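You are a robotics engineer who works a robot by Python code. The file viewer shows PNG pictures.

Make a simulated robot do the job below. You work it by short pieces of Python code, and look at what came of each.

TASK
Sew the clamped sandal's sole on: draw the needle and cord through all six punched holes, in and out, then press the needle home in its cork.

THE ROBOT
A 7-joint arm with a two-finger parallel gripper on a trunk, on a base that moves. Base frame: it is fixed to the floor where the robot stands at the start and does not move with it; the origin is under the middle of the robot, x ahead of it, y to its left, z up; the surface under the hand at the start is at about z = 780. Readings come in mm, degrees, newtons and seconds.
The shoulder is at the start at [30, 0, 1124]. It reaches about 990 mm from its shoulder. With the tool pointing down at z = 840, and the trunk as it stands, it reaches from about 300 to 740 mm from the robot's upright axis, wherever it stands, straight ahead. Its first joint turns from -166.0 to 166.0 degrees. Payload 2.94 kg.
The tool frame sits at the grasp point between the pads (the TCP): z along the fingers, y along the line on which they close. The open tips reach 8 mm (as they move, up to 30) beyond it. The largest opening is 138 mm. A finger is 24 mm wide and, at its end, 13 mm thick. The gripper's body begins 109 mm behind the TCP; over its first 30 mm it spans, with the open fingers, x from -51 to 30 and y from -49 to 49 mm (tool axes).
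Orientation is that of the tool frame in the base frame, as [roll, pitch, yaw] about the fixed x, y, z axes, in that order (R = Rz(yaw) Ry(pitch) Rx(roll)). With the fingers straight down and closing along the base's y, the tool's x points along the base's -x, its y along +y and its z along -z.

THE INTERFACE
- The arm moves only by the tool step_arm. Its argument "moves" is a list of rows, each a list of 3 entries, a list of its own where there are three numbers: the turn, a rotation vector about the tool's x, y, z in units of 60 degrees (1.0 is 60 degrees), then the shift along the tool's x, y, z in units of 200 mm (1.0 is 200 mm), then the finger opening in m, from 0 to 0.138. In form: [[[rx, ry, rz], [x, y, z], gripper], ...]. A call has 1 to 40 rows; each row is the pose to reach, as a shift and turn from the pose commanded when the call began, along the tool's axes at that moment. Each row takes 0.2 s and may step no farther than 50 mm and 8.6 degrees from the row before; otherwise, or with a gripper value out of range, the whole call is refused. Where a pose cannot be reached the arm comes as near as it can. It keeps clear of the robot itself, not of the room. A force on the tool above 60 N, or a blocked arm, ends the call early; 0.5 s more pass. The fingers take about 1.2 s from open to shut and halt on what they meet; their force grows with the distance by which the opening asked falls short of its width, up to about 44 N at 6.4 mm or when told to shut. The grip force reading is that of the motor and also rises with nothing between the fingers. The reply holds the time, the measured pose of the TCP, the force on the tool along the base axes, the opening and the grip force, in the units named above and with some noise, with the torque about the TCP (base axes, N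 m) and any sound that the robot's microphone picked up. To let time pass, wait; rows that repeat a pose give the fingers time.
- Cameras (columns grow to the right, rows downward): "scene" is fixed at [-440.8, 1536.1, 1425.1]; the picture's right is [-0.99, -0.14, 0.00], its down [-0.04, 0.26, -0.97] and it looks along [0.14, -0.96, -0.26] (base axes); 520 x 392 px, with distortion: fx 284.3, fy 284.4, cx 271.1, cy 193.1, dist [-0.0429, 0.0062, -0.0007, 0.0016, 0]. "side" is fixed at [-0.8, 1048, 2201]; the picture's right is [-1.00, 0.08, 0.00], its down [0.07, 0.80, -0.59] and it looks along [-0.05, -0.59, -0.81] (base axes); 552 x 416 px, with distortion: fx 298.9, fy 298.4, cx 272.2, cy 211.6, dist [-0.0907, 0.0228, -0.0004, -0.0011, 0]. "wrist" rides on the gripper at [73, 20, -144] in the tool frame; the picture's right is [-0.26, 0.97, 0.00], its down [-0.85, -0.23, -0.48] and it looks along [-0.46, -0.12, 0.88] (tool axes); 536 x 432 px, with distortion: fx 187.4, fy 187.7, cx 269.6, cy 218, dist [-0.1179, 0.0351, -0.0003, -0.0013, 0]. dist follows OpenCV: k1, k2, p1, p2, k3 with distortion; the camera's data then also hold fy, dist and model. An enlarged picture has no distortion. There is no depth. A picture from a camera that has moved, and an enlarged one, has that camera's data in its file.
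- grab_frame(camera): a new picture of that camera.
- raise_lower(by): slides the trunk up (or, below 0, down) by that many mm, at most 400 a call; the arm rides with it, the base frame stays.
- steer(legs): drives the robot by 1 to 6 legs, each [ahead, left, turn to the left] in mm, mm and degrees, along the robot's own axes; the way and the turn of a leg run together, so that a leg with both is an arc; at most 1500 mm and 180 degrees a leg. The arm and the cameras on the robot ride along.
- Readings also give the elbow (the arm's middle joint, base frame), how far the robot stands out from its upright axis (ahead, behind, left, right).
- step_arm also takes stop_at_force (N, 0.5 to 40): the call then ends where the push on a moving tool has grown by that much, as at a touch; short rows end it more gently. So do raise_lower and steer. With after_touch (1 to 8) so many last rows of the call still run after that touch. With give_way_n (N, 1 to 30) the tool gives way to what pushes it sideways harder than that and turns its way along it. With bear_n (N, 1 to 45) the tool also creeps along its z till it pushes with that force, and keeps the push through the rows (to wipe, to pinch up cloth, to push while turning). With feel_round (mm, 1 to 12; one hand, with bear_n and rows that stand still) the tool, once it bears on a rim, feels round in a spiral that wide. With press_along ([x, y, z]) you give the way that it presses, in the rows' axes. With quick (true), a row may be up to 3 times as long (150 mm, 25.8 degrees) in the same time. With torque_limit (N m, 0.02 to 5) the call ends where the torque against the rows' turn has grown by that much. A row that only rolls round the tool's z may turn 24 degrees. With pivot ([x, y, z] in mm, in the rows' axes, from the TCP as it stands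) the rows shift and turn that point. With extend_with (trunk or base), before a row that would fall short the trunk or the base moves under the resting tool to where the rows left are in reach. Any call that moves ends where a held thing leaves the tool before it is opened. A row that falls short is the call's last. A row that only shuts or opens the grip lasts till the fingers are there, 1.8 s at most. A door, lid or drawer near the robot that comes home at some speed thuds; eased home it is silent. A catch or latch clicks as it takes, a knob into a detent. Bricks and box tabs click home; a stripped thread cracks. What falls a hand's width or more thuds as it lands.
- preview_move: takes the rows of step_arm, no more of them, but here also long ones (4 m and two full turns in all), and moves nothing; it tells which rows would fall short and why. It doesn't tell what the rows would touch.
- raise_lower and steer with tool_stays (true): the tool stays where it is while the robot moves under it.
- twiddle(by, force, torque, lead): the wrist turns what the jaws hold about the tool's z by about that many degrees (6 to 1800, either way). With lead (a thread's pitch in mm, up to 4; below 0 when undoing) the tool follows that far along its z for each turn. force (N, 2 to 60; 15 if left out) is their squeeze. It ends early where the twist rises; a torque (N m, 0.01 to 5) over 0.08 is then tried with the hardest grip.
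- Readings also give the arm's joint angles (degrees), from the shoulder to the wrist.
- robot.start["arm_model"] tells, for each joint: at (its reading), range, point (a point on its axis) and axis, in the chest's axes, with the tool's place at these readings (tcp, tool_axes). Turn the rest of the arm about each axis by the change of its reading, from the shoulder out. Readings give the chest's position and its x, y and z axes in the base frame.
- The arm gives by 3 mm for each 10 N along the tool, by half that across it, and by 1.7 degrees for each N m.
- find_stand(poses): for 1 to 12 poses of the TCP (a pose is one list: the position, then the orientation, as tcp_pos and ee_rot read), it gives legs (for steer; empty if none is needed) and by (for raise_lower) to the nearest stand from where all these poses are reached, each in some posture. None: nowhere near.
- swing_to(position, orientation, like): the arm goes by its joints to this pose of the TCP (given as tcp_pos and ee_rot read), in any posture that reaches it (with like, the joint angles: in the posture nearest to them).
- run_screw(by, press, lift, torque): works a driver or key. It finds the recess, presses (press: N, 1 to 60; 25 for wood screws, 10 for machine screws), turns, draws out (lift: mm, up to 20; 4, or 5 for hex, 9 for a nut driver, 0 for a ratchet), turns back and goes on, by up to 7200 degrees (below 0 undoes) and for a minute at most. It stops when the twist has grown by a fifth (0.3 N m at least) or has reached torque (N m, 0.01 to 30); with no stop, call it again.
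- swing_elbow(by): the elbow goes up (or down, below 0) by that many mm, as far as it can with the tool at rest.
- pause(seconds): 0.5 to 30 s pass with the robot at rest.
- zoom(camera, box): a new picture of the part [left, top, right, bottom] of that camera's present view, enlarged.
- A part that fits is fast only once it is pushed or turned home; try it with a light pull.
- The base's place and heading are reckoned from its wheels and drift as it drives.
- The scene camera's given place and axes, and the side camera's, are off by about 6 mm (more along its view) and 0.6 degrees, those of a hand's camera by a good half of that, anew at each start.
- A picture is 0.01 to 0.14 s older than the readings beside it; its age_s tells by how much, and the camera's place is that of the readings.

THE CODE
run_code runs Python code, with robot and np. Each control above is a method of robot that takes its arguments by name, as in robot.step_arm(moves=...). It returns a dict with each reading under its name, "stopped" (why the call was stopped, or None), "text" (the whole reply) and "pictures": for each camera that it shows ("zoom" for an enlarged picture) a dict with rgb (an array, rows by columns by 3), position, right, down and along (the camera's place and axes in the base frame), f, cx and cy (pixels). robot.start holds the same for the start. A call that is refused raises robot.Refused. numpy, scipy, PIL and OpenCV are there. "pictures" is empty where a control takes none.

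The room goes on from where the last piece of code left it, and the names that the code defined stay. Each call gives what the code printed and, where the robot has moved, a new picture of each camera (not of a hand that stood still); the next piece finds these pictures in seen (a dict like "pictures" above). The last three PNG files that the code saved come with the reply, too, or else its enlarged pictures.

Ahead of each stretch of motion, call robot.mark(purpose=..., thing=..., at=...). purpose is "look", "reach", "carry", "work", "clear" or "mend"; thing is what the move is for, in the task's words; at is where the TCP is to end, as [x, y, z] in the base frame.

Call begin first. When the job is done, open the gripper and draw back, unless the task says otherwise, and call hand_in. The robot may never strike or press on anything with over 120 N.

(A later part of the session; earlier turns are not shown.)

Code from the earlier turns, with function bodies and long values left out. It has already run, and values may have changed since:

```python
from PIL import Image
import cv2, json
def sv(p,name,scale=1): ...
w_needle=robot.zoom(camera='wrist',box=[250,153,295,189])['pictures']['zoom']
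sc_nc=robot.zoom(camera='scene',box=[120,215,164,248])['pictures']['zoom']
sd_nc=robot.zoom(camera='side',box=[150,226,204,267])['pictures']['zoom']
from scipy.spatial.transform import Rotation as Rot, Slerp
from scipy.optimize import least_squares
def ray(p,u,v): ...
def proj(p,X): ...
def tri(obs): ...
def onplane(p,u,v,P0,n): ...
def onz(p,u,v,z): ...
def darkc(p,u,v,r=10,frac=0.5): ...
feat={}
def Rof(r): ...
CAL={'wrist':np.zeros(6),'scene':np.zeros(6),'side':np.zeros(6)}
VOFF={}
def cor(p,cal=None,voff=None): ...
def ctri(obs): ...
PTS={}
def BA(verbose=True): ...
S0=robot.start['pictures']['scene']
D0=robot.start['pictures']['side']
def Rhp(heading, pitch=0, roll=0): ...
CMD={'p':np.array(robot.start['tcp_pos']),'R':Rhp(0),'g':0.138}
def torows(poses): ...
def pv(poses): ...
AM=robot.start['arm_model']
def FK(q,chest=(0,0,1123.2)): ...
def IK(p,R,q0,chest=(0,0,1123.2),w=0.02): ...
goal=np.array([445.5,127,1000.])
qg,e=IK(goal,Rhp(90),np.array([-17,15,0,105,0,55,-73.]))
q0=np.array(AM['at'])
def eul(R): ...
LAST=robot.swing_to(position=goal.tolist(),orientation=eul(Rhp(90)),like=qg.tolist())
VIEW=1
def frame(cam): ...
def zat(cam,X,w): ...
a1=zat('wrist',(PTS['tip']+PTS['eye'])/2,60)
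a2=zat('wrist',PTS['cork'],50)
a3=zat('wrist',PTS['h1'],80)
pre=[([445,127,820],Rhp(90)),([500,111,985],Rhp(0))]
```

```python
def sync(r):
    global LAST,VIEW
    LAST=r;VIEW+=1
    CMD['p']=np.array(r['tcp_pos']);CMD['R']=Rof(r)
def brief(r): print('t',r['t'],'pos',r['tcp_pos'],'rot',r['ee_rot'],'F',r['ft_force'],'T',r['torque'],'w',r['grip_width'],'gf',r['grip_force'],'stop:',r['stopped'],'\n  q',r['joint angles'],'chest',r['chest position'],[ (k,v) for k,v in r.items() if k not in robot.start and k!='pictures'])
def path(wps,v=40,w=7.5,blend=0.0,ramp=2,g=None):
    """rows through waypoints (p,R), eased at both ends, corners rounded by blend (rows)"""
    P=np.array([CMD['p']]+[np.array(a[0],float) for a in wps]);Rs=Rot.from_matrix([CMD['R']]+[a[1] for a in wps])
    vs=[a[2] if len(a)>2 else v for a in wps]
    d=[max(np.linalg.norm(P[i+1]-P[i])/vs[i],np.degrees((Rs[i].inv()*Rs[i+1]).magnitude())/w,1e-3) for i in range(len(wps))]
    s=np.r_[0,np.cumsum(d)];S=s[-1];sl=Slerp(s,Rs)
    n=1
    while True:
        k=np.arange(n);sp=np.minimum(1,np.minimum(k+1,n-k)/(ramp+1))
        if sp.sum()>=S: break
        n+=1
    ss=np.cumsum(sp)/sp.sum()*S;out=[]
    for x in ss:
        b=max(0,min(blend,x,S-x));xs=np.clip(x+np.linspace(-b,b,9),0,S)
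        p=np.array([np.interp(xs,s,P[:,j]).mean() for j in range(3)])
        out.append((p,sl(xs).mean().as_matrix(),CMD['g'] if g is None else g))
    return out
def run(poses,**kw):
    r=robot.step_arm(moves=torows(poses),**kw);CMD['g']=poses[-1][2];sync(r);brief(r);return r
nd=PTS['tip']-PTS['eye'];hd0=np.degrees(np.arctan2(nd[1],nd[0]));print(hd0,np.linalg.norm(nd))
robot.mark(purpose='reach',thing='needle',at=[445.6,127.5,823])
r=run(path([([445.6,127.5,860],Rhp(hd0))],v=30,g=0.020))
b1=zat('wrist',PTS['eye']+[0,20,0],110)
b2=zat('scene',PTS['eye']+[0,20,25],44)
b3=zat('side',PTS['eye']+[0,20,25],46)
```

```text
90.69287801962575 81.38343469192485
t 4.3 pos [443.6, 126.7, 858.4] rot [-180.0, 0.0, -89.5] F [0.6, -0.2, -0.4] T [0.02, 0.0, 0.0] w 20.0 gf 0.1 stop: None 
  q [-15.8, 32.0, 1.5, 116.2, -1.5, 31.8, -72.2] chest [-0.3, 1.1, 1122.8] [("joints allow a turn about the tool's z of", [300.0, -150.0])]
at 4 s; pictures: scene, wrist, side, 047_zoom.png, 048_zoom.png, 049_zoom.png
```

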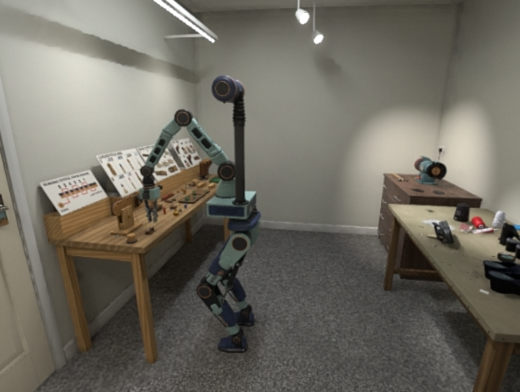

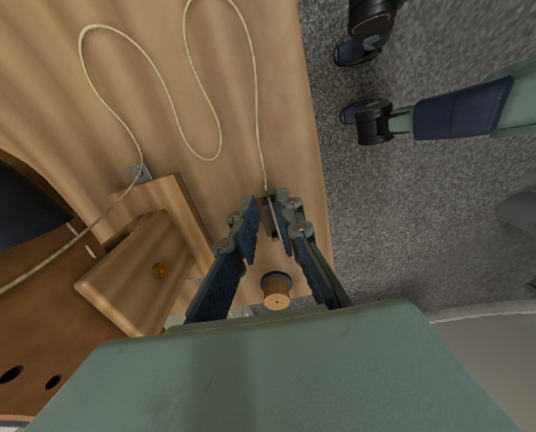

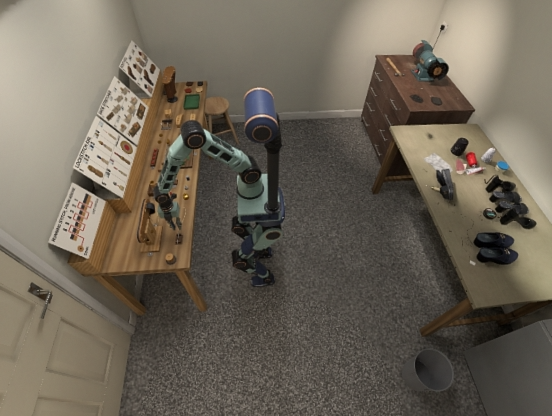

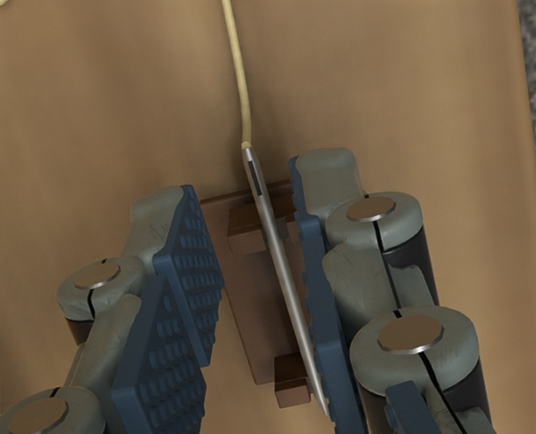

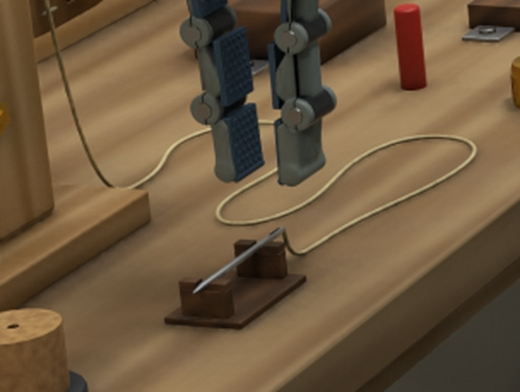

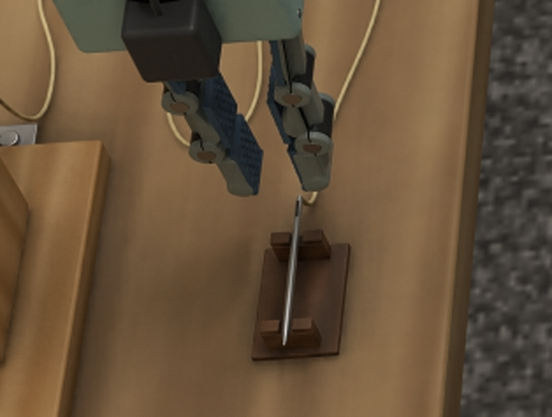

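```python
def T2W(x): return CMD['p']+CMD['R']@np.array(x,float)
def W2T(X): return CMD['R'].T@(np.array(X,float)-CMD['p'])
b4=zat('wrist',PTS['cork'],50)
b5=zat('wrist',(PTS['h2']+PTS['h1'])/2,90)
b6=zat('wrist',PTS['eye']+[0,10,0],70)
for p,ks in ((b1,['tip','eye','b4','b3']),(b4,['cork']),(b5,['h1','h2','h3'])):
    for k in ks: print(k,proj(cor(p),PTS[k]))
for x in (12,-12):
    for y in (10,-10):
        print(x,y,[proj(cor(p),T2W([x,y,30])) for p in (b1,b2,b3,b6)])
```

```text
tip [323.97 411.97]
eye [244.67 144.24]
b4 [196.92 201.13]
b3 [254.25 381.16]
cork [271.39 217.76]
h1 [-166.16  129.67]
h2 [103.93 198.22]
h3 [300.66 267.94]
12 10 [array([289.73, 145.82]), array([306.26, 172.2 ]), array([311.3 , 151.21]), array([326.04, 159.89])]
12 -10 [array([196.92, 169.63]), array([268.86, 170.17]), array([268.09, 154.47]), array([178.81, 197.66])]
-12 10 [array([316.9 , 247.41]), array([280.86, 189.63]), array([306.58, 194.36]), array([369.12, 321.05])]
-12 -10 [array([228.93, 268.62]), array([242.98, 187.54]), array([262.99, 197.68]), array([229.59, 354.69])]
at 4 s; pictures: 052_zoom.png, 054_zoom.png, 056_zoom.png
```

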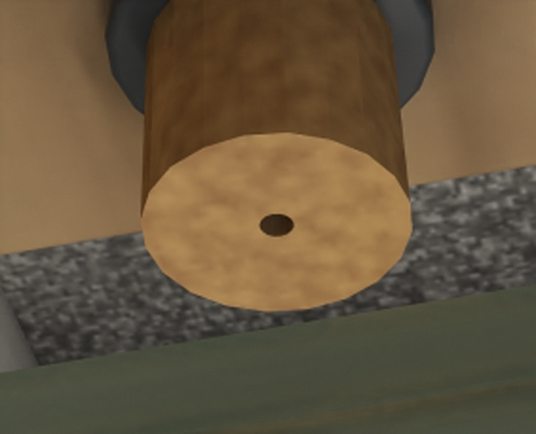

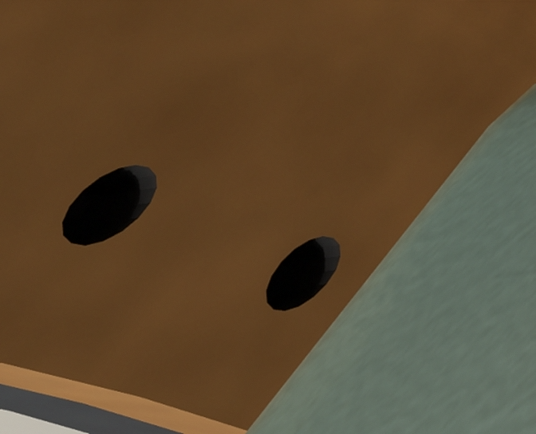

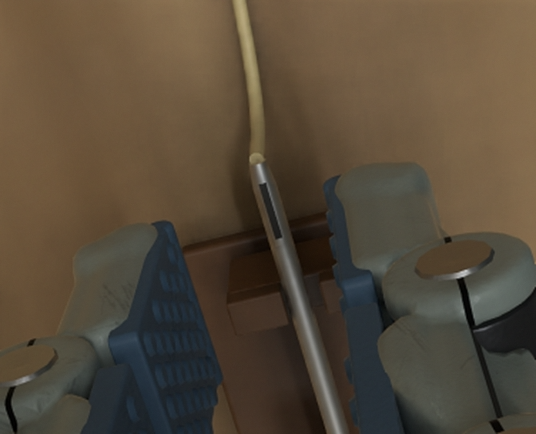

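```python
feat['cork'].append((b4,276.5,224.7));feat['h2'].append((b5,109.5,205));feat['h3'].append((b5,303,273.5))
feat['eye'].append((b6,258.5,163));feat['tip'].append((b1,328.5,420));feat['b4'].append((b1,199,202));feat['b3'].append((b1,256,385))
BA()
print('corner +,-',W2T(ctri([(b6,172,220),(b2,264,164),(b3,263,150)])[0]),ctri([(b6,172,220),(b2,264,164),(b3,263,150)])[1])
print('corner -,-',W2T(ctri([(b2,238,182),(b3,258,194)])[0]))
print('corner -,+',W2T(ctri([(b2,277,185),(b3,302,190)])[0]))
for zt in (26,28,30):
    print(zt,[W2T(onplane(cor(b6),u,v,T2W([0,0,zt]),CMD['R'][:,2])) for u,v in ((324,178),(172,220))])
print('support',ctri([(b6,227,305),(a1,187,150),(w_needle,195,305)]),ctri([(b6,234,334),(a1,193,176),(w_needle,216,300)]))
def ell(p,pts,P0,n): return np.array([onplane(cor(p),u,v,P0,n) for u,v in pts])
g=np.asarray(b5['rgb']).astype(float);m=((g[:,:,0]-g[:,:,2])<25).astype(np.uint8)
for c in cv2.findContours(m,cv2.RETR_LIST,cv2.CHAIN_APPROX_NONE)[0]:
    if 2000<cv2.contourArea(c)<8000 and c[:,0,1].max()<340:
        E=ell(b5,c[:,0,:],PTS['h2'],[1,0,0]);print('hole size',np.ptp(E,axis=0))
```

```text
h1 [584.77 112.49 963.99] +- [0.72 0.78 2.91] res [0.65 0.45 0.54 0.42]
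h2 [584.93 133.33 961.04] +- [0.7  0.78 2.89] res [0.43 0.26 0.18 0.47 0.11]
h3 [584.95 154.01 959.56] +- [0.69 0.78 2.89] res [0.42 0.16 0.36 0.13]
h4 [584.77 174.93 958.96] +- [0.69 0.76 2.9 ] res [0.03 0.04 0.07]
h5 [584.78 195.69 958.51] +- [0.67 0.75 2.88] res [0.06 0.06 0.05]
h6 [584.74 216.46 958.29] +- [0.66 0.75 2.87] res [0.16 0.2  0.16]
knot [582.64  95.8  966.53] +- [0.85 0.8  2.96] res [0.68 1.02 2.31 0.49]
tip [444.5  202.83 801.6 ] +- [0.62 0.64 3.01] res [1.55 0.87 1.86 1.4  3.4 ]
eye [445.74 121.45 801.07] +- [0.65 0.58 3.05] res [0.85 0.93 0.96 0.56 0.14]
cork [474.16 293.34 821.52] +- [0.67 0.62 2.92] res [0.19 0.12 0.25 0.17 0.07]
scrA [592.43 250.91 786.42] +- [1.48 1.39 3.5 ] res [0.5  0.8  0.21]
scrB [591.15  68.61 790.92] +- [1.72 1.53 4.46] res [0.94 1.33]
b1 [424.71 139.   784.3 ] +- [0.66 0.62 3.15] res [0.83 0.38 0.99]
b2 [424.52 198.42 784.53] +- [0.64 0.64 3.03] res [0.34 0.84 1.42 0.02]
b3 [463.87 198.17 785.16] +- [0.63 0.63 3.02] res [0.23 0.38 0.5  0.59 0.64]
b4 [464.16 139.13 783.2 ] +- [0.67 0.66 3.22] res [1.59 1.17 1.15]
cost 15.022464361429687 {'wrist': array([ 0.54,  0.08, -0.91, -0.19,  0.01, -0.15]), 'scene': array([-1.92,  0.56,  5.93, -0.31,  0.19, -0.24]), 'side': array([-1.11, -1.18,  4.44, -0.18,  0.  , -0.03])} sd wrist [1.03 1.47 2.54 0.1  0.14 0.18]
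corner +,- [ 11.49 -11.56  25.41] [0.18 0.58 0.57]
corner -,- [-12.1  -11.87  26.16]
corner -,+ [-11.13   7.98  27.  ]
26 [array([11.59,  8.9 , 26.  ]), array([ 11.16, -11.54,  26.  ])]
28 [array([10.88,  8.77, 28.  ]), array([ 10.44, -11.91,  28.  ])]
30 [array([10.17,  8.63, 30.  ]), array([  9.72, -12.28,  30.  ])]
support (array([455.78, 141.59, 804.03]), array([0.41, 0.22, 0.25])) (array([456.22, 147.39, 802.86]), array([0.49, 0.38, 0.23]))
hole size [0.   5.64 5.77]
hole size [0.   5.68 5.75]
at 4 s; pictures: none, as the robot has not moved
```

```python
KNOWN={}
feat['fA']=[(b6,172,220),(b2,264,164),(b3,263,150)];KNOWN['fA']=(CMD['p'].copy(),CMD['R'].copy(),np.array([11.6,-10.2,28.]),np.array([.5,.35,1.5]))
feat['fB']=[(b6,324,178),(b1,288.5,158)];KNOWN['fB']=(CMD['p'].copy(),CMD['R'].copy(),np.array([11.6,10.2,28.]),np.array([.5,.35,1.5]))
feat['tip']=feat['tip'][:4]
def BA(verbose=True):
    names=[k for k in feat if len(feat[k])>=2]
    views=sorted({p['view'] for k in names for p,u,v in feat[k] if p['cam']=='wrist'})
    cams=['wrist','scene','side']
    x0=np.r_[np.concatenate([CAL[c] for c in cams]),np.zeros(6*len(views)),np.concatenate([KNOWN[k][0]+KNOWN[k][1]@KNOWN[k][2] if k in KNOWN else ctri(feat[k])[0] for k in names])]
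    def unpack(x):
        cal={c:x[6*i:6*i+6] for i,c in enumerate(cams)}
        vo={v:x[18+6*i:24+6*i] for i,v in enumerate(views)}
        return cal,vo,x[18+6*len(views):].reshape(-1,3)
    def res(x):
        cal,vo,P=unpack(x);r=[];cache={}
        for k,X in zip(names,P):
            for p,u,v in feat[k]:
                if id(p) not in cache: cache[id(p)]=cor(p,cal,vo)
                s=0.6 if (k[0]=='h' or k=='cork') else 1.5
                r+=list((proj(cache[id(p)],X)-[u,v])/s)
            if k in KNOWN:
                p0,R0,xt,sg=KNOWN[k];r+=list((R0.T@(X-p0)-xt)/sg)
        r+=list(cal['wrist']/[2.5,2.5,3.5,.3,.3,.3])
        for c in ('scene','side'): r+=list(cal[c]/[5,5,8,.5,.5,.5])
        for v in views: r+=list(vo[v]/[.2,.2,.2,.06,.06,.06])
        return np.array(r)
    s=least_squares(res,x0,loss='soft_l1',f_scale=2)
    cal,vo,P=unpack(s.x);CAL.update(cal);VOFF.update(vo)
    C=np.linalg.inv(s.jac.T@s.jac);sd=np.sqrt(np.diag(C))
    for i,k in enumerate(names):
        PTS[k]=P[i]
        if verbose is True or (verbose and k[0] in verbose): print(k,P[i],'+-',sd[18+6*len(views)+3*i:][:3],'res',np.array([np.linalg.norm(proj(cor(p),P[i])-[u,v]) for p,u,v in feat[k]]))
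    print('cost',s.cost,{c:CAL[c] for c in cams},'sd wrist',sd[:6])
BA()
print('support',ctri([(b6,227,305),(a1,187,150),(w_needle,195,305)]))
print(W2T(PTS['fA']),W2T(PTS['fB']),W2T(PTS['eye']),W2T(PTS['tip']))
```

```text
h1 [583.73 112.34 962.01] +- [0.43 0.66 1.3 ] res [0.56 0.34 0.49 0.36]
h2 [583.88 133.19 959.11] +- [0.4  0.66 1.28] res [0.4  0.17 0.2  0.53 0.16]
h3 [583.94 153.89 957.6 ] +- [0.4  0.67 1.27] res [0.37 0.15 0.33 0.11]
h4 [583.82 174.78 956.98] +- [0.46 0.66 1.31] res [0.03 0.04 0.06]
h5 [583.88 195.51 956.52] +- [0.46 0.66 1.31] res [0.03 0.03 0.06]
h6 [583.89 216.26 956.28] +- [0.48 0.65 1.31] res [0.1  0.13 0.18]
knot [581.58  95.65 964.55] +- [0.62 0.69 1.4 ] res [0.87 1.13 2.38 0.56]
tip [443.82 202.6  798.6 ] +- [0.45 0.5  1.38] res [1.02 0.25 1.59 0.5 ]
eye [444.7  121.36 798.76] +- [0.32 0.44 1.38] res [0.8  1.12 0.8  0.35 0.29]
cork [473.51 293.19 819.19] +- [0.58 0.48 1.26] res [0.05 0.13 0.28 0.14 0.08]
scrA [591.84 250.47 783.82] +- [1.43 1.31 2.2 ] res [0.65 0.78 0.01]
scrB [590.44  67.85 787.61] +- [1.64 1.44 3.36] res [1.01 1.43]
b1 [423.76 138.91 781.76] +- [0.4  0.49 1.62] res [0.75 0.37 0.93]
b2 [423.67 198.34 782.09] +- [0.44 0.51 1.39] res [0.33 0.96 1.37 0.27]
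b3 [463.04 198.04 782.77] +- [0.43 0.49 1.36] res [0.3  0.22 0.52 0.5  0.78]
b4 [463.19 138.95 780.9 ] +- [0.42 0.53 1.78] res [1.3  0.87 0.98]
fA [454.01 115.37 830.81] +- [0.27 0.38 1.19] res [0.22 1.28 0.9 ]
fB [433.63 114.99 830.5 ] +- [0.27 0.43 1.25] res [0.38 0.58]
cost 13.51020787730825 {'wrist': array([ 2.05, -0.85,  0.73, -0.1 , -0.15, -0.07]), 'scene': array([-1.29,  1.7 ,  3.05, -0.35,  0.25, -0.21]), 'side': array([-1.59, -1.42,  5.33, -0.25,  0.06,  0.02])} sd wrist [0.57 0.71 1.2  0.08 0.11 0.17]
support (array([454.79, 141.47, 801.81]), array([0.37, 0.14, 0.27]))
[ 11.42 -10.31  27.59] [11.62 10.07 27.9 ] [ 5.35 -1.05 59.64] [-75.89  -0.88  59.8 ]
at 4 s; pictures: none, as the robot has not moved
```

```python
robot.mark(purpose='reach',thing='needle',at=[444.6,127.2,818])
r=run(path([([444.7,127.2,818.2],Rhp(90.6))],v=10,g=0.014,ramp=1),stop_at_force=6)
c1=zat('wrist',T2W([0,0,15]),70)
c2=zat('scene',PTS['eye']+[0,20,15],44)
```

```text
t 6.4 pos [447.0, 129.1, 818.7] rot [179.8, 0.1, -89.0] F [0.1, 0.1, -0.3] T [0.0, 0.02, -0.01] w 14.0 gf 0.1 stop: None 
  q [-15.8, 37.7, 1.6, 115.3, -2.1, 27.0, -72.1] chest [-0.3, 1.2, 1122.8] [("joints allow a turn about the tool's z of", [300.0, -150.0])]
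at 6 s; pictures: scene, wrist, side, 059_zoom.png, 060_zoom.png
```

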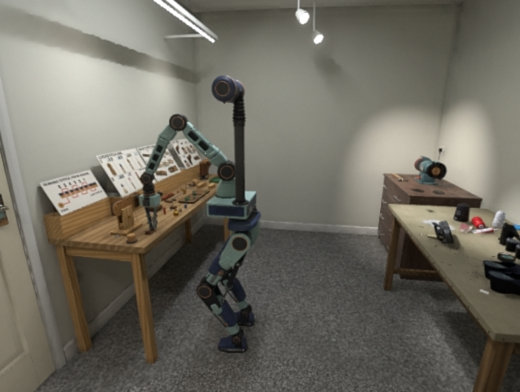

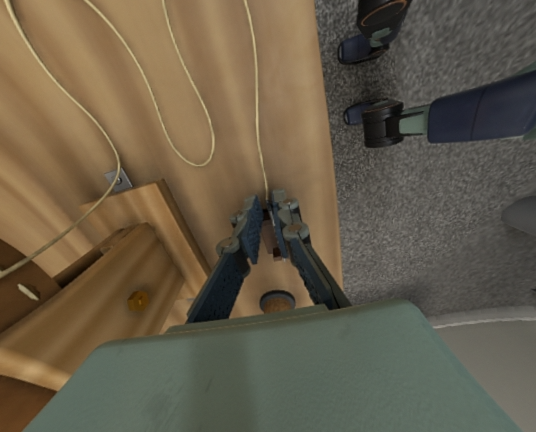

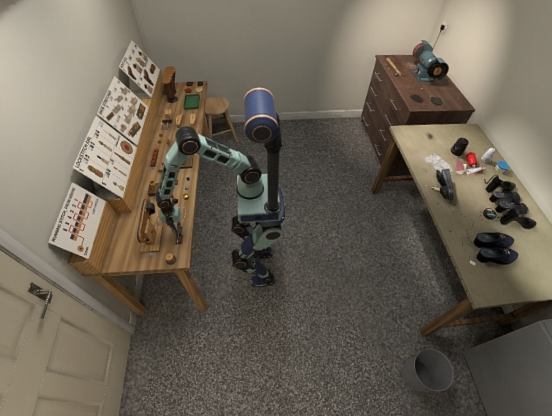

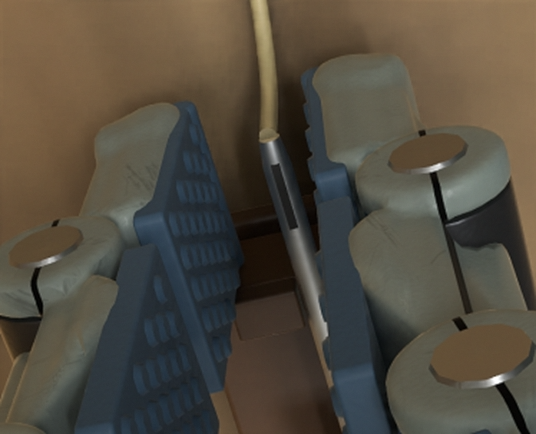

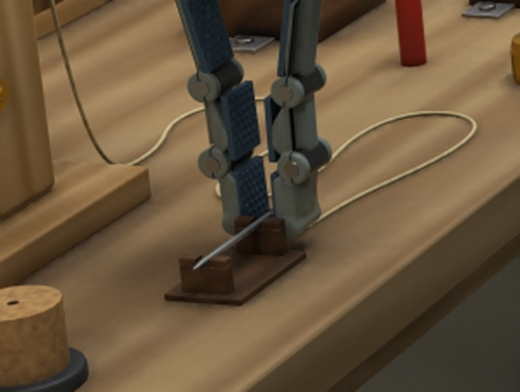

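```python
MEAS={'p':CMD['p'].copy(),'R':CMD['R'].copy()}
CMD['p']=np.array([446.7,128.0,819.8]);CMD['R']=Rhp(90.8)
def T2W(x): return MEAS['p']+MEAS['R']@np.array(x,float)
def W2T(X): return MEAS['R'].T@(np.array(X,float)-MEAS['p'])
def sync(r):
    global LAST,VIEW
    LAST=r;VIEW+=1
    MEAS['p']=np.array(r['tcp_pos']);MEAS['R']=Rof(r)
def run(poses,**kw):
    r=robot.step_arm(moves=torows(poses),**kw);sync(r);CMD['g']=poses[-1][2]
    if r['stopped']: CMD['p']=MEAS['p'].copy();CMD['R']=MEAS['R'].copy()
    else: CMD['p']=np.array(poses[-1][0],float);CMD['R']=poses[-1][1]
    brief(r);print('  meas-cmd',MEAS['p']-CMD['p'],np.degrees(Rot.from_matrix(MEAS['R']@CMD['R'].T).as_rotvec()));return r
print(W2T(onz(cor(c1),269,141,798.8)),onz(cor(c1),269,141,798.8))
r=run([([444.6,126.4,819.3],Rhp(90.5),0.014)])
```

```text
[ 7.9   2.09 19.89] [444.98 121.2  798.8 ]
t 7.0 pos [444.4, 126.9, 819.9] rot [179.8, 0.1, -89.5] F [-1.0, 0.0, 0.0] T [0.0, -0.02, 0.02] w 14.0 gf 0.1 stop: None 
  q [-15.7, 37.4, 1.5, 115.9, -2.0, 26.8, -71.8] chest [-0.4, 1.1, 1122.8] [("joints allow a turn about the tool's z of", [300.0, -150.0])]
  meas-cmd [-0.2  0.5  0.6] [0.1 0.2 0. ]
at 7 s; pictures: scene, wrist, side
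```

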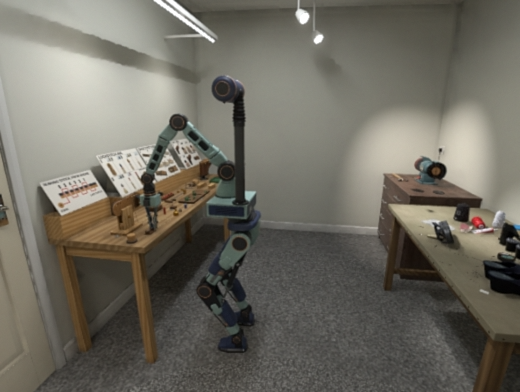

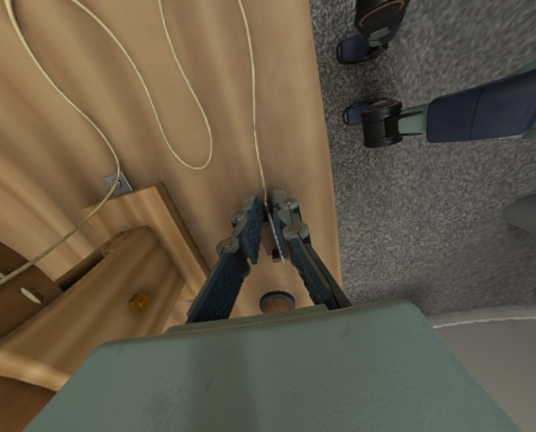

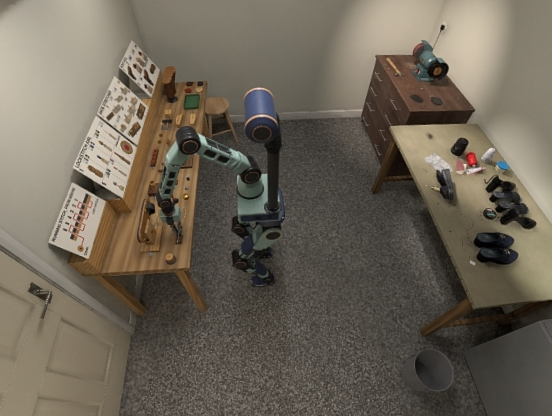

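```python
def grip(g): return run([(CMD['p'],CMD['R'],g)])
r=grip(0.0)
c1=zat('wrist',T2W([-20,0,20]),110)
c2=zat('scene',PTS['eye']+[0,20,15],44)
c3=zat('side',PTS['eye']+[0,20,15],46)
```

```text
t 7.7 pos [444.3, 127.0, 820.0] rot [179.8, 0.1, -89.5] F [-0.1, -0.2, 0.1] T [-0.02, -0.02, -0.03] w 2.8 gf 41.0 stop: None 
  q [-15.7, 37.4, 1.5, 115.9, -2.0, 26.7, -71.8] chest [-0.4, 1.1, 1122.8] [('mean force', [-0.14, 0.16, -0.08]), ("joints allow a turn about the tool's z of", [300.0, -150.0])]
  meas-cmd [-0.3  0.6  0.7] [0.1 0.2 0. ]
at 8 s; pictures: scene, wrist, side, 066_zoom.png, 067_zoom.png, 068_zoom.png
```

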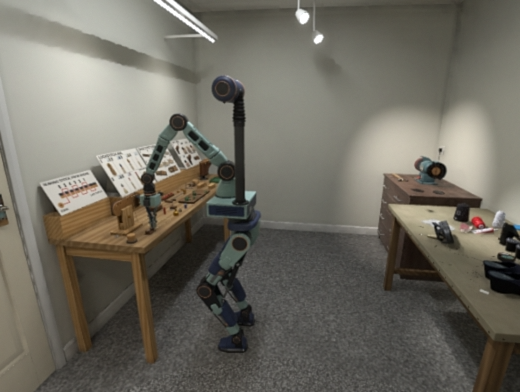

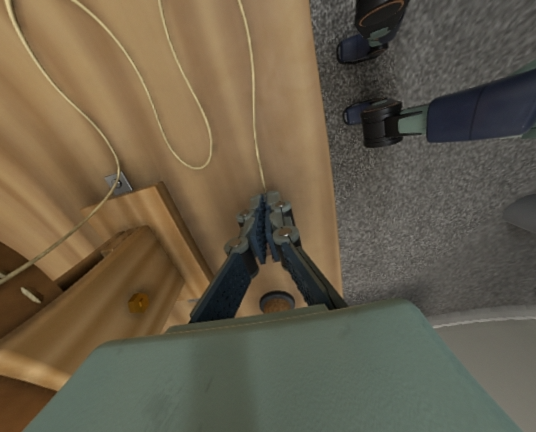

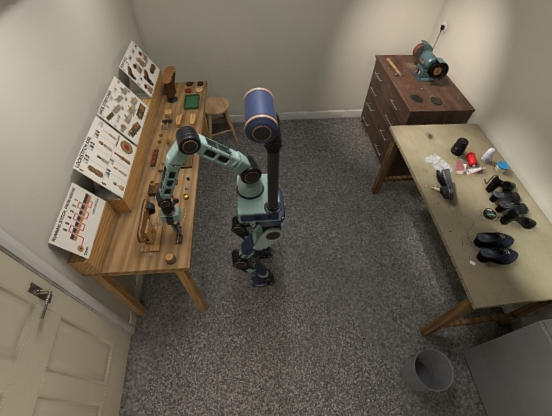

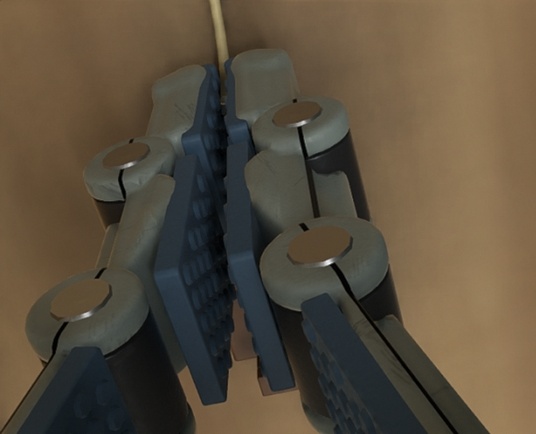

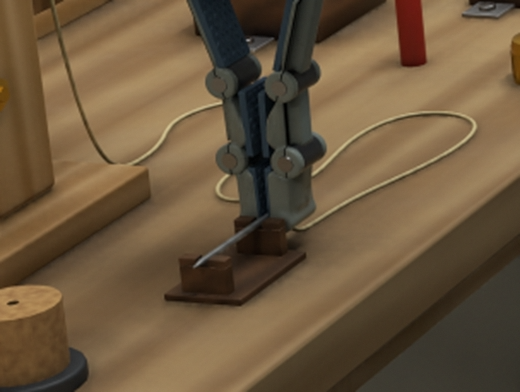

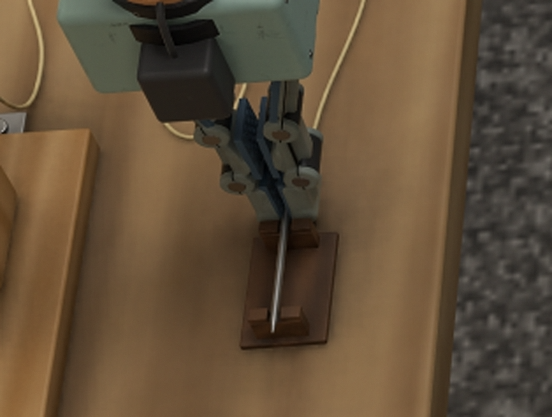

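```python
robot.mark(purpose='carry',thing='needle to hole 1',at=[498,112.3,983.3])
r=run(path([([444.6,126.4,860],Rhp(90.5),20),([470,116,975],Rhp(15)),([498,112.3,983.3],Rhp(0),15)],blend=1.2))
d1=zat('wrist',PTS['h1'],90)
d2=zat('scene',PTS['h1']-[35,0,0],44)
d3=zat('side',PTS['h1']-[35,0,0],46)
print(proj(cor(d2),T2W([-75.6,0,21.3])),proj(cor(d3),T2W([-75.6,0,21.3])),proj(cor(d1),T2W([-75.6,0,21.3])))
```

```text
t 11.6 pos [497.5, 112.1, 983.8] rot [179.8, 0.0, 180.0] F [-1.0, -0.3, -0.2] T [-0.01, 0.0, -0.02] w 2.8 gf 40.6 stop: None 
  q [-29.9, 25.8, -20.9, 102.3, 11.3, 54.0, 4.3] chest [-0.3, 1.1, 1123.4] [("joints allow a turn about the tool's z of", [210.0, -230.0])]
  meas-cmd [-0.5 -0.2  0.5] [ 0.2 -0.  -0. ]
[215.73 187.79] [220.97 211.79] [253.51 171.85]
at 12 s; pictures: scene, wrist, side, 072_zoom.png, 073_zoom.png, 074_zoom.png
```

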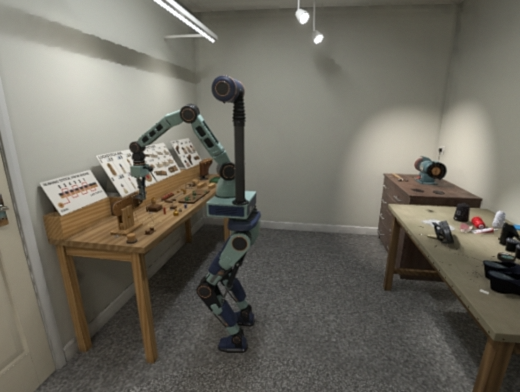

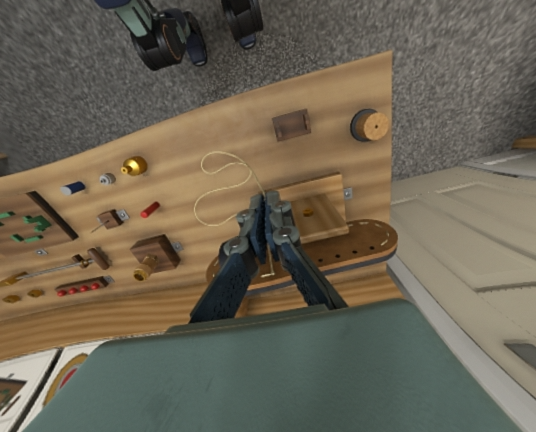

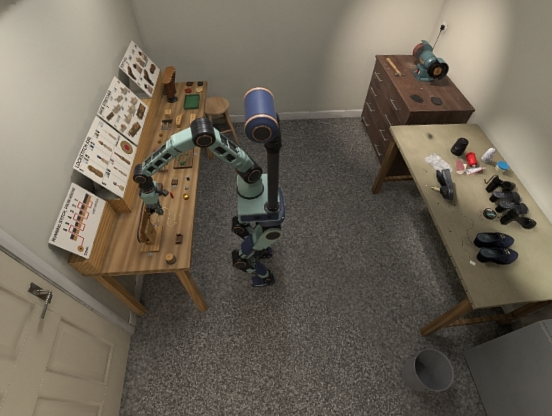

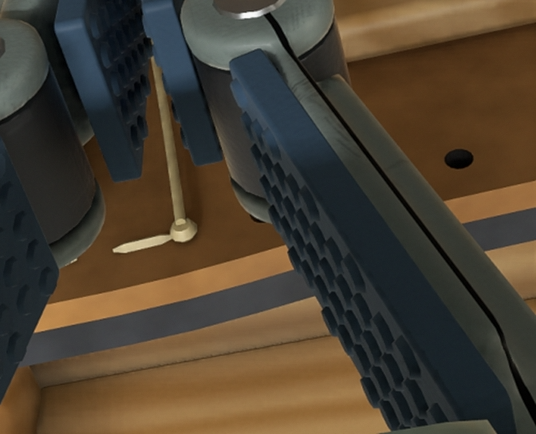

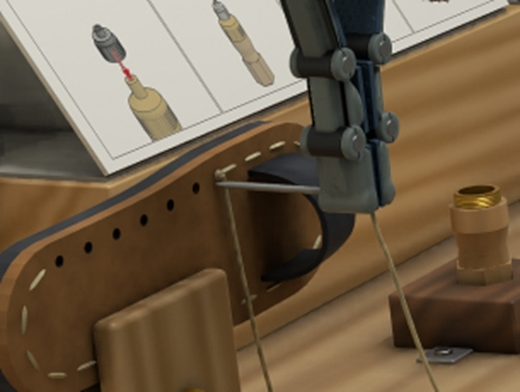

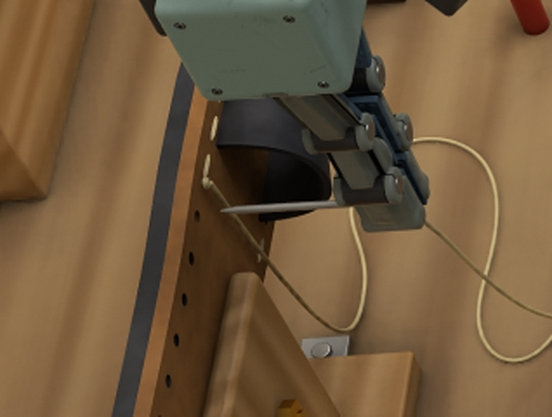

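```python
d4=zat('wrist',(PTS['h4']+PTS['h5'])/2,70)
d5=zat('wrist',PTS['cork'],50)
def blob(p,X,r):
    u,v=proj(cor(p),X)
    for _ in range(2): u,v=darkc(p,u,v,r)
    return u,v
for k in ('h3','h4','h5','h6'):
    uv=blob(d4,PTS[k],26);print(k,uv,proj(cor(d4),PTS[k]));feat[k].append((d4,*uv))
uv=blob(d5,PTS['cork'],24);print(uv,proj(cor(d5),PTS['cork']));feat['cork'].append((d5,*uv))
for k in ('h1','h2','h3','h4','h5','h6'):
    print(k,np.array(blob(d2,PTS[k],9))-proj(cor(d2),PTS[k]), (np.array(blob(d3,PTS[k],8))-proj(cor(d3),PTS[k])) if k!='h6' else '')
BA('hc')
def zavg(cam,X,w,n=4):
    ps=[zat(cam,X,w) for _ in range(n)];p=ps[0];p['rgb']=np.mean([np.asarray(q['rgb'],float) for q in ps],0);return p
def crop(p,X,name,hw=70,hh=35,s=7,marks=(),gain=1.4):
    u,v=proj(cor(p),X) if len(X)==3 else X
    H,W=p['rgb'].shape[:2]
    u0=int(np.clip(u-hw,0,W-2*hw));v0=int(np.clip(v-hh,0,H-2*hh))
    im=np.clip(np.asarray(p['rgb'],float)[v0:v0+2*hh,u0:u0+2*hw]*gain,0,255).astype(np.uint8)
    im=np.ascontiguousarray(cv2.resize(im,None,fx=s,fy=s,interpolation=cv2.INTER_CUBIC))
    for a in range((u0//10+1)*10,u0+2*hw,10):
        x=int((a-u0+.5)*s);cv2.line(im,(x,0),(x,8),(255,255,0),1);cv2.putText(im,str(a),(x-12,20),0,0.38,(255,255,0),1)
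    for a in range((v0//10+1)*10,v0+2*hh,10):
        y=int((a-v0+.5)*s);cv2.line(im,(0,y),(8,y),(255,255,0),1);cv2.putText(im,str(a),(10,y+4),0,0.38,(255,255,0),1)
    for M in marks:
        a,b=proj(cor(p),M);cv2.circle(im,(int((a-u0+.5)*s),int((b-v0+.5)*s)),2,(255,0,0),-1)
    Image.fromarray(im).save(name)
d2=zavg('scene',PTS['h1']-[35,0,0],44);d3=zavg('side',PTS['h1']-[35,0,0],46)
mk=[T2W([x,0,21.3]) for x in (-75.6,-60,-40,-20)]+[PTS['h1']]+[T2W([x,y,28]) for x in (-12,12) for y in (14.5,)]
crop(d2,T2W([-40,0,21]),'m1.png',hw=100,s=5,marks=mk);crop(d3,T2W([-40,0,21]),'m2.png',hw=120,s=4,marks=mk)
```

```text
h3 (np.float64(64.77507734660117), np.float64(260.4353079341828)) [ 69.2  253.93]
h4 (np.float64(189.37037671641403), np.float64(232.5208789254397)) [195.1  225.08]
h5 (np.float64(317.0784418990636), np.float64(205.16907157346884)) [323.   197.35]
h6 (np.float64(447.76264270127706), np.float64(177.70401676239575)) [454.24 169.62]
(np.float64(255.24375065074148), np.float64(239.48010887834482)) [262.05 227.2 ]
h1 [-0.49 -0.23] [-0.04  0.88]
h2 [-0.14 -0.73] [0.32 1.27]
h3 [-0.16 -0.73] [0.46 1.38]
h4 [-0.17 -0.72] [0.18 1.04]
h5 [-0.16 -0.72] [0.3 1.1]
h6 [-0.17 -0.75] 
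h1 [583.84 111.65 962.63] +- [0.39 0.49 1.29] res [0.63 0.39 0.5  0.39]
h2 [583.98 132.53 959.73] +- [0.37 0.48 1.27] res [0.37 0.15 0.15 0.66 0.24]
h3 [584.04 153.26 958.21] +- [0.36 0.49 1.26] res [0.23 0.15 0.27 0.24 0.35]
h4 [584.05 174.04 957.53] +- [0.41 0.48 1.27] res [0.2  0.09 0.09 0.1 ]
h5 [584.13 194.81 957.1 ] +- [0.42 0.48 1.26] res [0.24 0.05 0.1  0.13]
h6 [584.16 215.55 956.84] +- [0.43 0.49 1.26] res [0.34 0.14 0.18 0.15]
cork [473.75 292.62 819.67] +- [0.57 0.37 1.23] res [0.04 0.09 0.32 0.12 0.21 0.17]
cost 18.15720561858499 {'wrist': array([ 2.  , -1.04, -0.15, -0.09, -0.18, -0.05]), 'scene': array([-1.59,  1.42,  2.29, -0.34,  0.28, -0.18]), 'side': array([-1.94, -1.83,  4.31, -0.25,  0.08,  0.06])} sd wrist [0.52 0.65 1.15 0.06 0.11 0.15]
at 12 s; pictures: m1.png, m2.png
```

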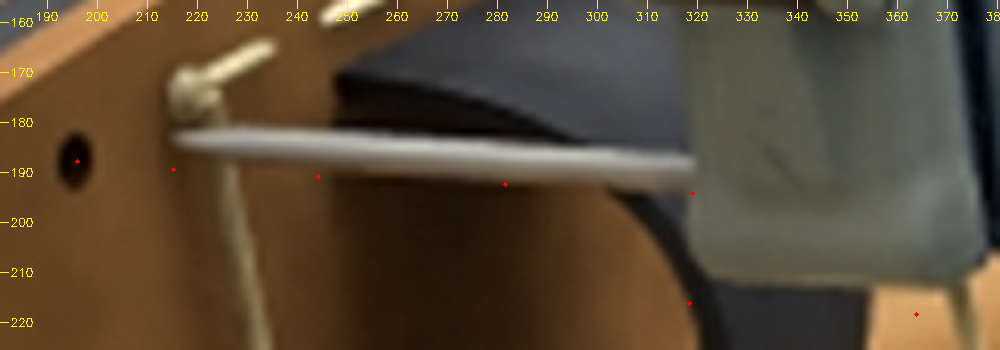

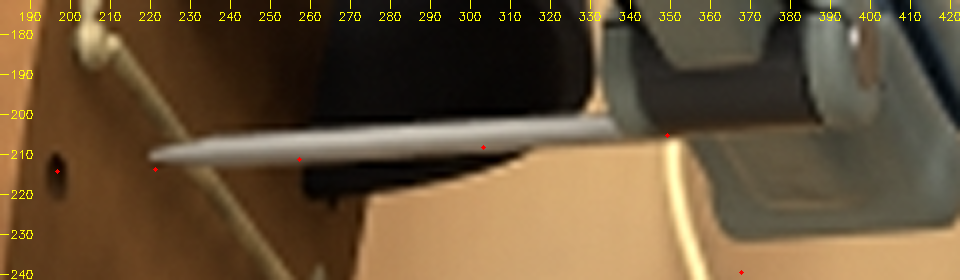

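```python
def planeof(p,a,b):
    o,d1_=ray(cor(p),*a);_,d2_=ray(cor(p),*b);n=np.cross(d1_,d2_);return o,n/np.linalg.norm(n)
def needle2(pa,a_tip,a_back,pb,b_tip,b_back):
    oa,na=planeof(pa,a_tip,a_back);ob,nb=planeof(pb,b_tip,b_back)
    tip,res=ctri([(pa,*a_tip),(pb,*b_tip)]);d=np.cross(na,nb);d/=np.linalg.norm(d)
    back=onplane(cor(pa),*a_back,ob,nb)
    if (tip-back)@d<0:d=-d
    print('tip',tip,'res',res,'heading',np.degrees(np.arctan2(d[1],d[0])),'pitch',np.degrees(np.arcsin(d[2])),'back pt',back)
    print('  in tool: tip',W2T(tip),'back',W2T(back))
    return tip,d
tip,d=needle2(d2,(215,183.2),(315,190),d3,(219.3,210.3),(330,203.4))
print(PTS['h1'])
```

```text
tip [572.71 112.49 965.79] res [0.1 0.1] heading 0.783354427621223 pitch 1.43795122417991 back pt [519.54 111.88 964.52]
  in tool: tip [-75.21   0.33  18.01] back [-22.04  -0.29  19.28]
[583.84 111.65 962.63]
at 12 s; pictures: none, as the robot has not moved
```

```python
NT={'tip':W2T(tip),'d':MEAS['R'].T@d}
NT['d'][1]*=0.5;NT['d']/=np.linalg.norm(NT['d'])
def npose(tipW,heading,pitch=0):
    dt=NT['d'];a=np.cross(dt,[-1,0,0]);s=np.linalg.norm(a)
    Rc=Rot.from_rotvec(a/s*np.arcsin(s)).as_matrix() if s>1e-9 else np.eye(3)
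    R=Rhp(heading,pitch)@Rc
    return np.array(tipW,float)-R@NT['tip'],R
h=PTS['h1'];off=(CMD['p']-MEAS['p'])*0.6
pA,RA=npose(h+[-3,0,0],0);pB,RB=npose(h+[54,0,-0.3],0)
robot.mark(purpose='work',thing='needle through hole 1',at=pB.tolist())
r=run(path([(pA+off,RA,4),(pB+off,RB,5)],ramp=1),stop_at_force=6)
d2=zavg('scene',h,44,2);d3=zavg('side',h,46,2)
sv(d2,'m1.png',1.5);sv(d3,'m2.png',1.5)
```

```text
t 15.1 pos [563.8, 111.9, 982.6] rot [-179.9, -1.3, 179.8] F [-1.2, 0.9, 2.3] T [0.0, 0.03, 0.03] w 2.8 gf 41.0 stop: None 
  q [-25.1, 35.7, -19.6, 86.0, 13.1, 61.7, 2.7] chest [-0.4, 1.1, 1123.4] [("joints allow a turn about the tool's z of", [200.0, -220.0])]
  meas-cmd [ 0.4  -0.06  0.68] [-0.1  -0.13  0.2 ]
at 15 s; pictures: scene, wrist, side, m1.png, m2.png
```

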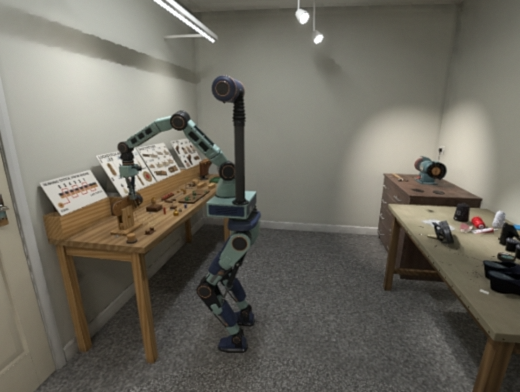

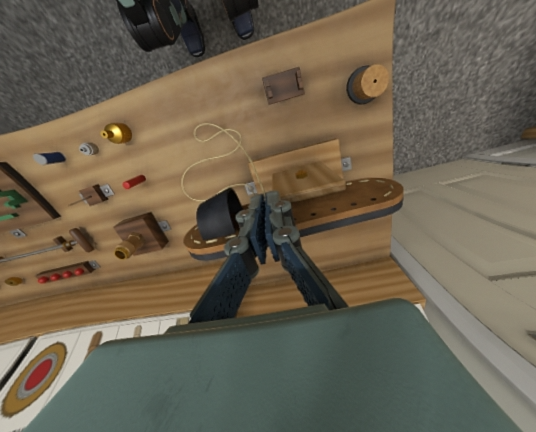

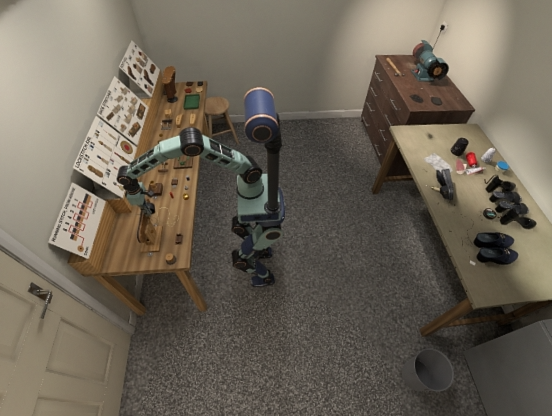

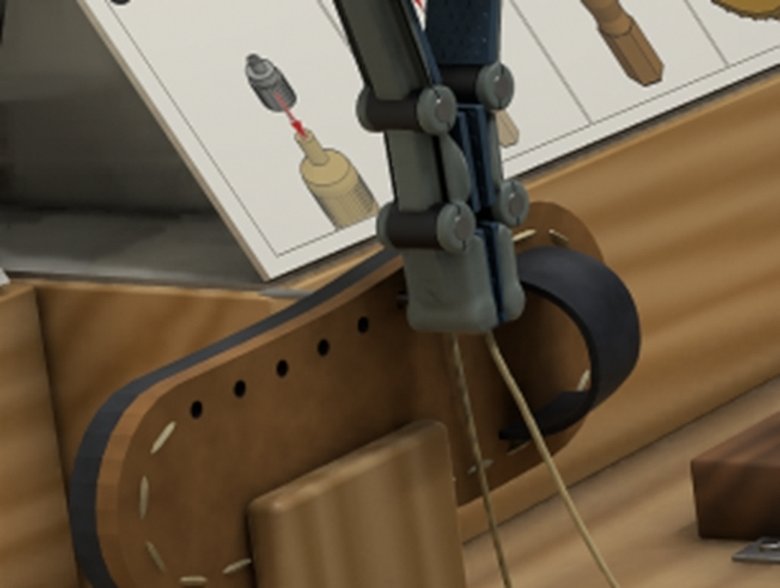

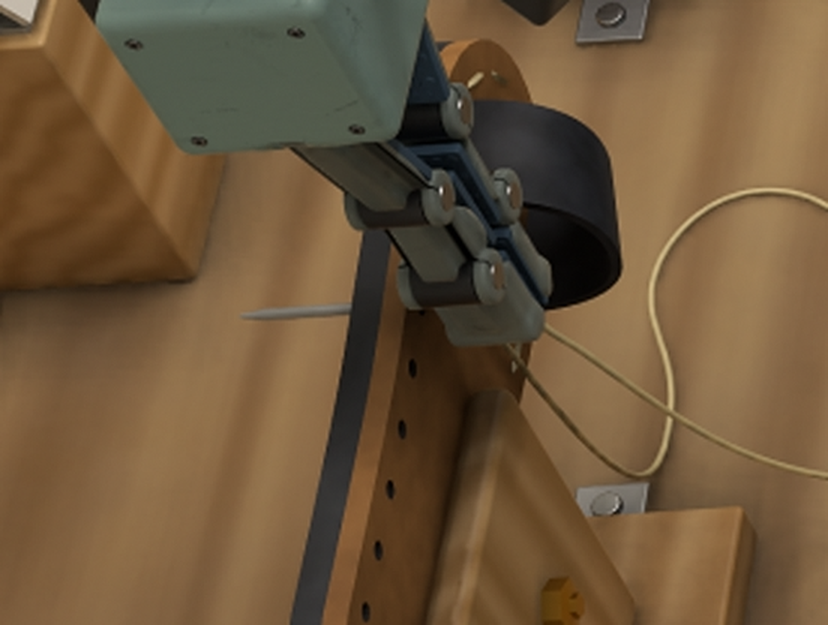

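```python
robot.mark(purpose='reach',thing='needle point behind hole 1',at=[614,111.7,982])
p0=CMD['p'].copy()
r=run([(p0,CMD['R'],0.014)]+path([(p0+[0,0,32],Rhp(0)),([614,111.7,1012],Rhp(0))],v=20,blend=0.5,ramp=1,g=0.014))
e1=zat('wrist',h+[15,0,0],80)
e2=zavg('scene',h+[10,0,0],44,3);e3=zavg('side',h+[10,0,0],46,3)
mk=[h,h+[54,0,0],h+[15,0,0],h+[-27,0,0]]
crop(e2,h+[12,0,0],'m1.png',hw=100,s=5,marks=mk);crop(e3,h+[12,0,0],'m2.png',hw=120,s=4,marks=mk);crop(e1,h+[12,0,0],'m3.png',hw=200,hh=215,s=2,marks=mk)
```

```text
t 17.2 pos [613.0, 112.4, 1010.3] rot [179.7, -0.3, 179.8] F [0.1, -0.2, 0.3] T [0.0, 0.01, 0.02] w 13.9 gf 0.0 stop: None 
  q [-22.0, 41.0, -19.0, 71.6, 13.4, 69.8, 2.8] chest [-0.3, 1.1, 1123.4] [("joints allow a turn about the tool's z of", [190.0, -200.0])]
  meas-cmd [-1.   0.7 -1.7] [ 0.3  0.3 -0.2]
at 17 s; pictures: scene, wrist, side, m1.png, m2.png, m3.png
```

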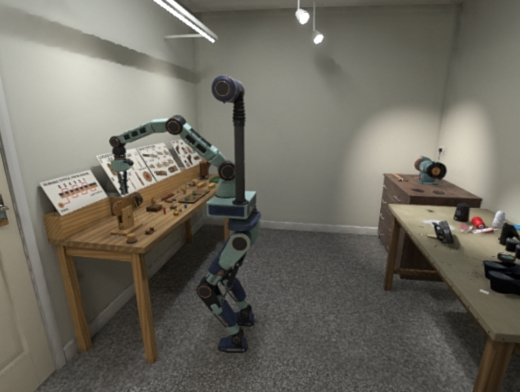

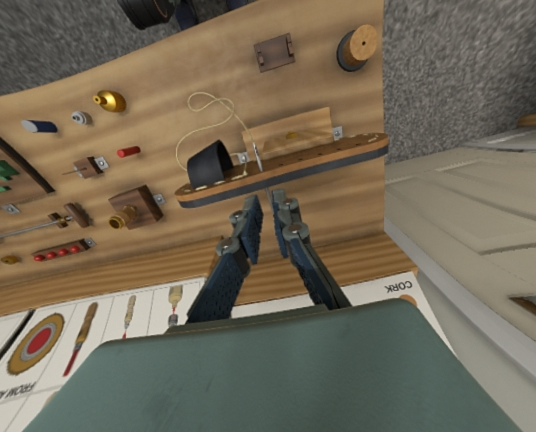

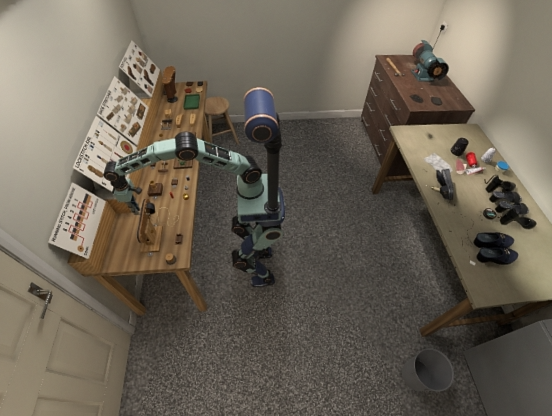

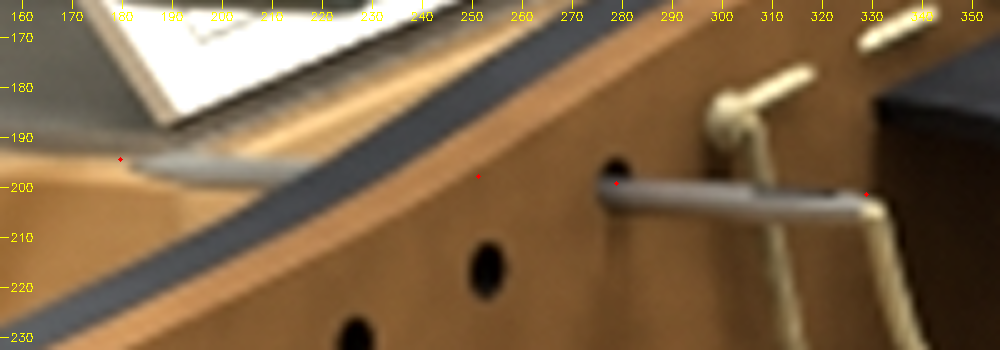

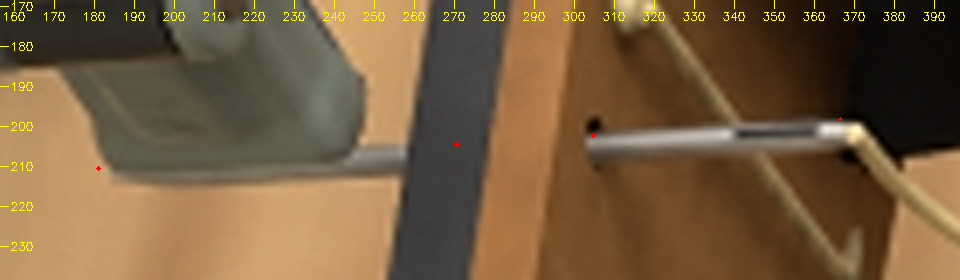

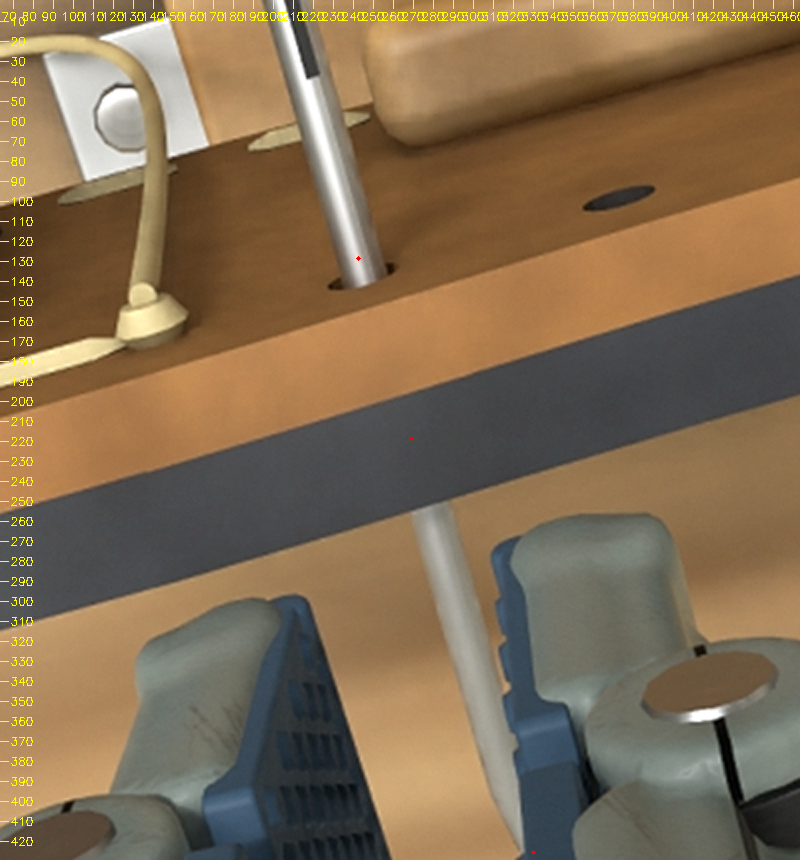

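```python
E=cor(e1)
print('hole',onz(E,244,138,h[2]),'h2',onz(E,372.5,98,PTS['h2'][2]))
for zt in (973,974,975): print(zt,'front',onz(E,250,151,zt),'mid',onz(E,260,196,zt),'back',onz(E,270,255,zt))
print('needle',onz(E,280,254,961.6),onz(E,316,380,961.6),onz(E,212,10,961.6))
print(e1['position'],T2W([73.2,19.5,-144]))
```

```text
hole [585.25 111.42 962.63] h2 [585.22 132.33 959.73]
973 front [584.99 112.88 973.  ] mid [591.98 112.41 973.  ] back [601.39 111.3  973.  ]
974 front [584.75 112.99 974.  ] mid [591.7  112.52 974.  ] back [601.06 111.42 974.  ]
975 front [584.52 113.1  975.  ] mid [591.42 112.63 975.  ] back [600.73 111.53 975.  ]
needle [605.39 111.59 961.6 ] [629.08 111.41 961.6 ] [565.78 112.14 961.6 ]
[ 541.8  130.7 1156.4] [ 540.62  131.4  1154.78]
at 17 s; pictures: none, as the robot has not moved
```

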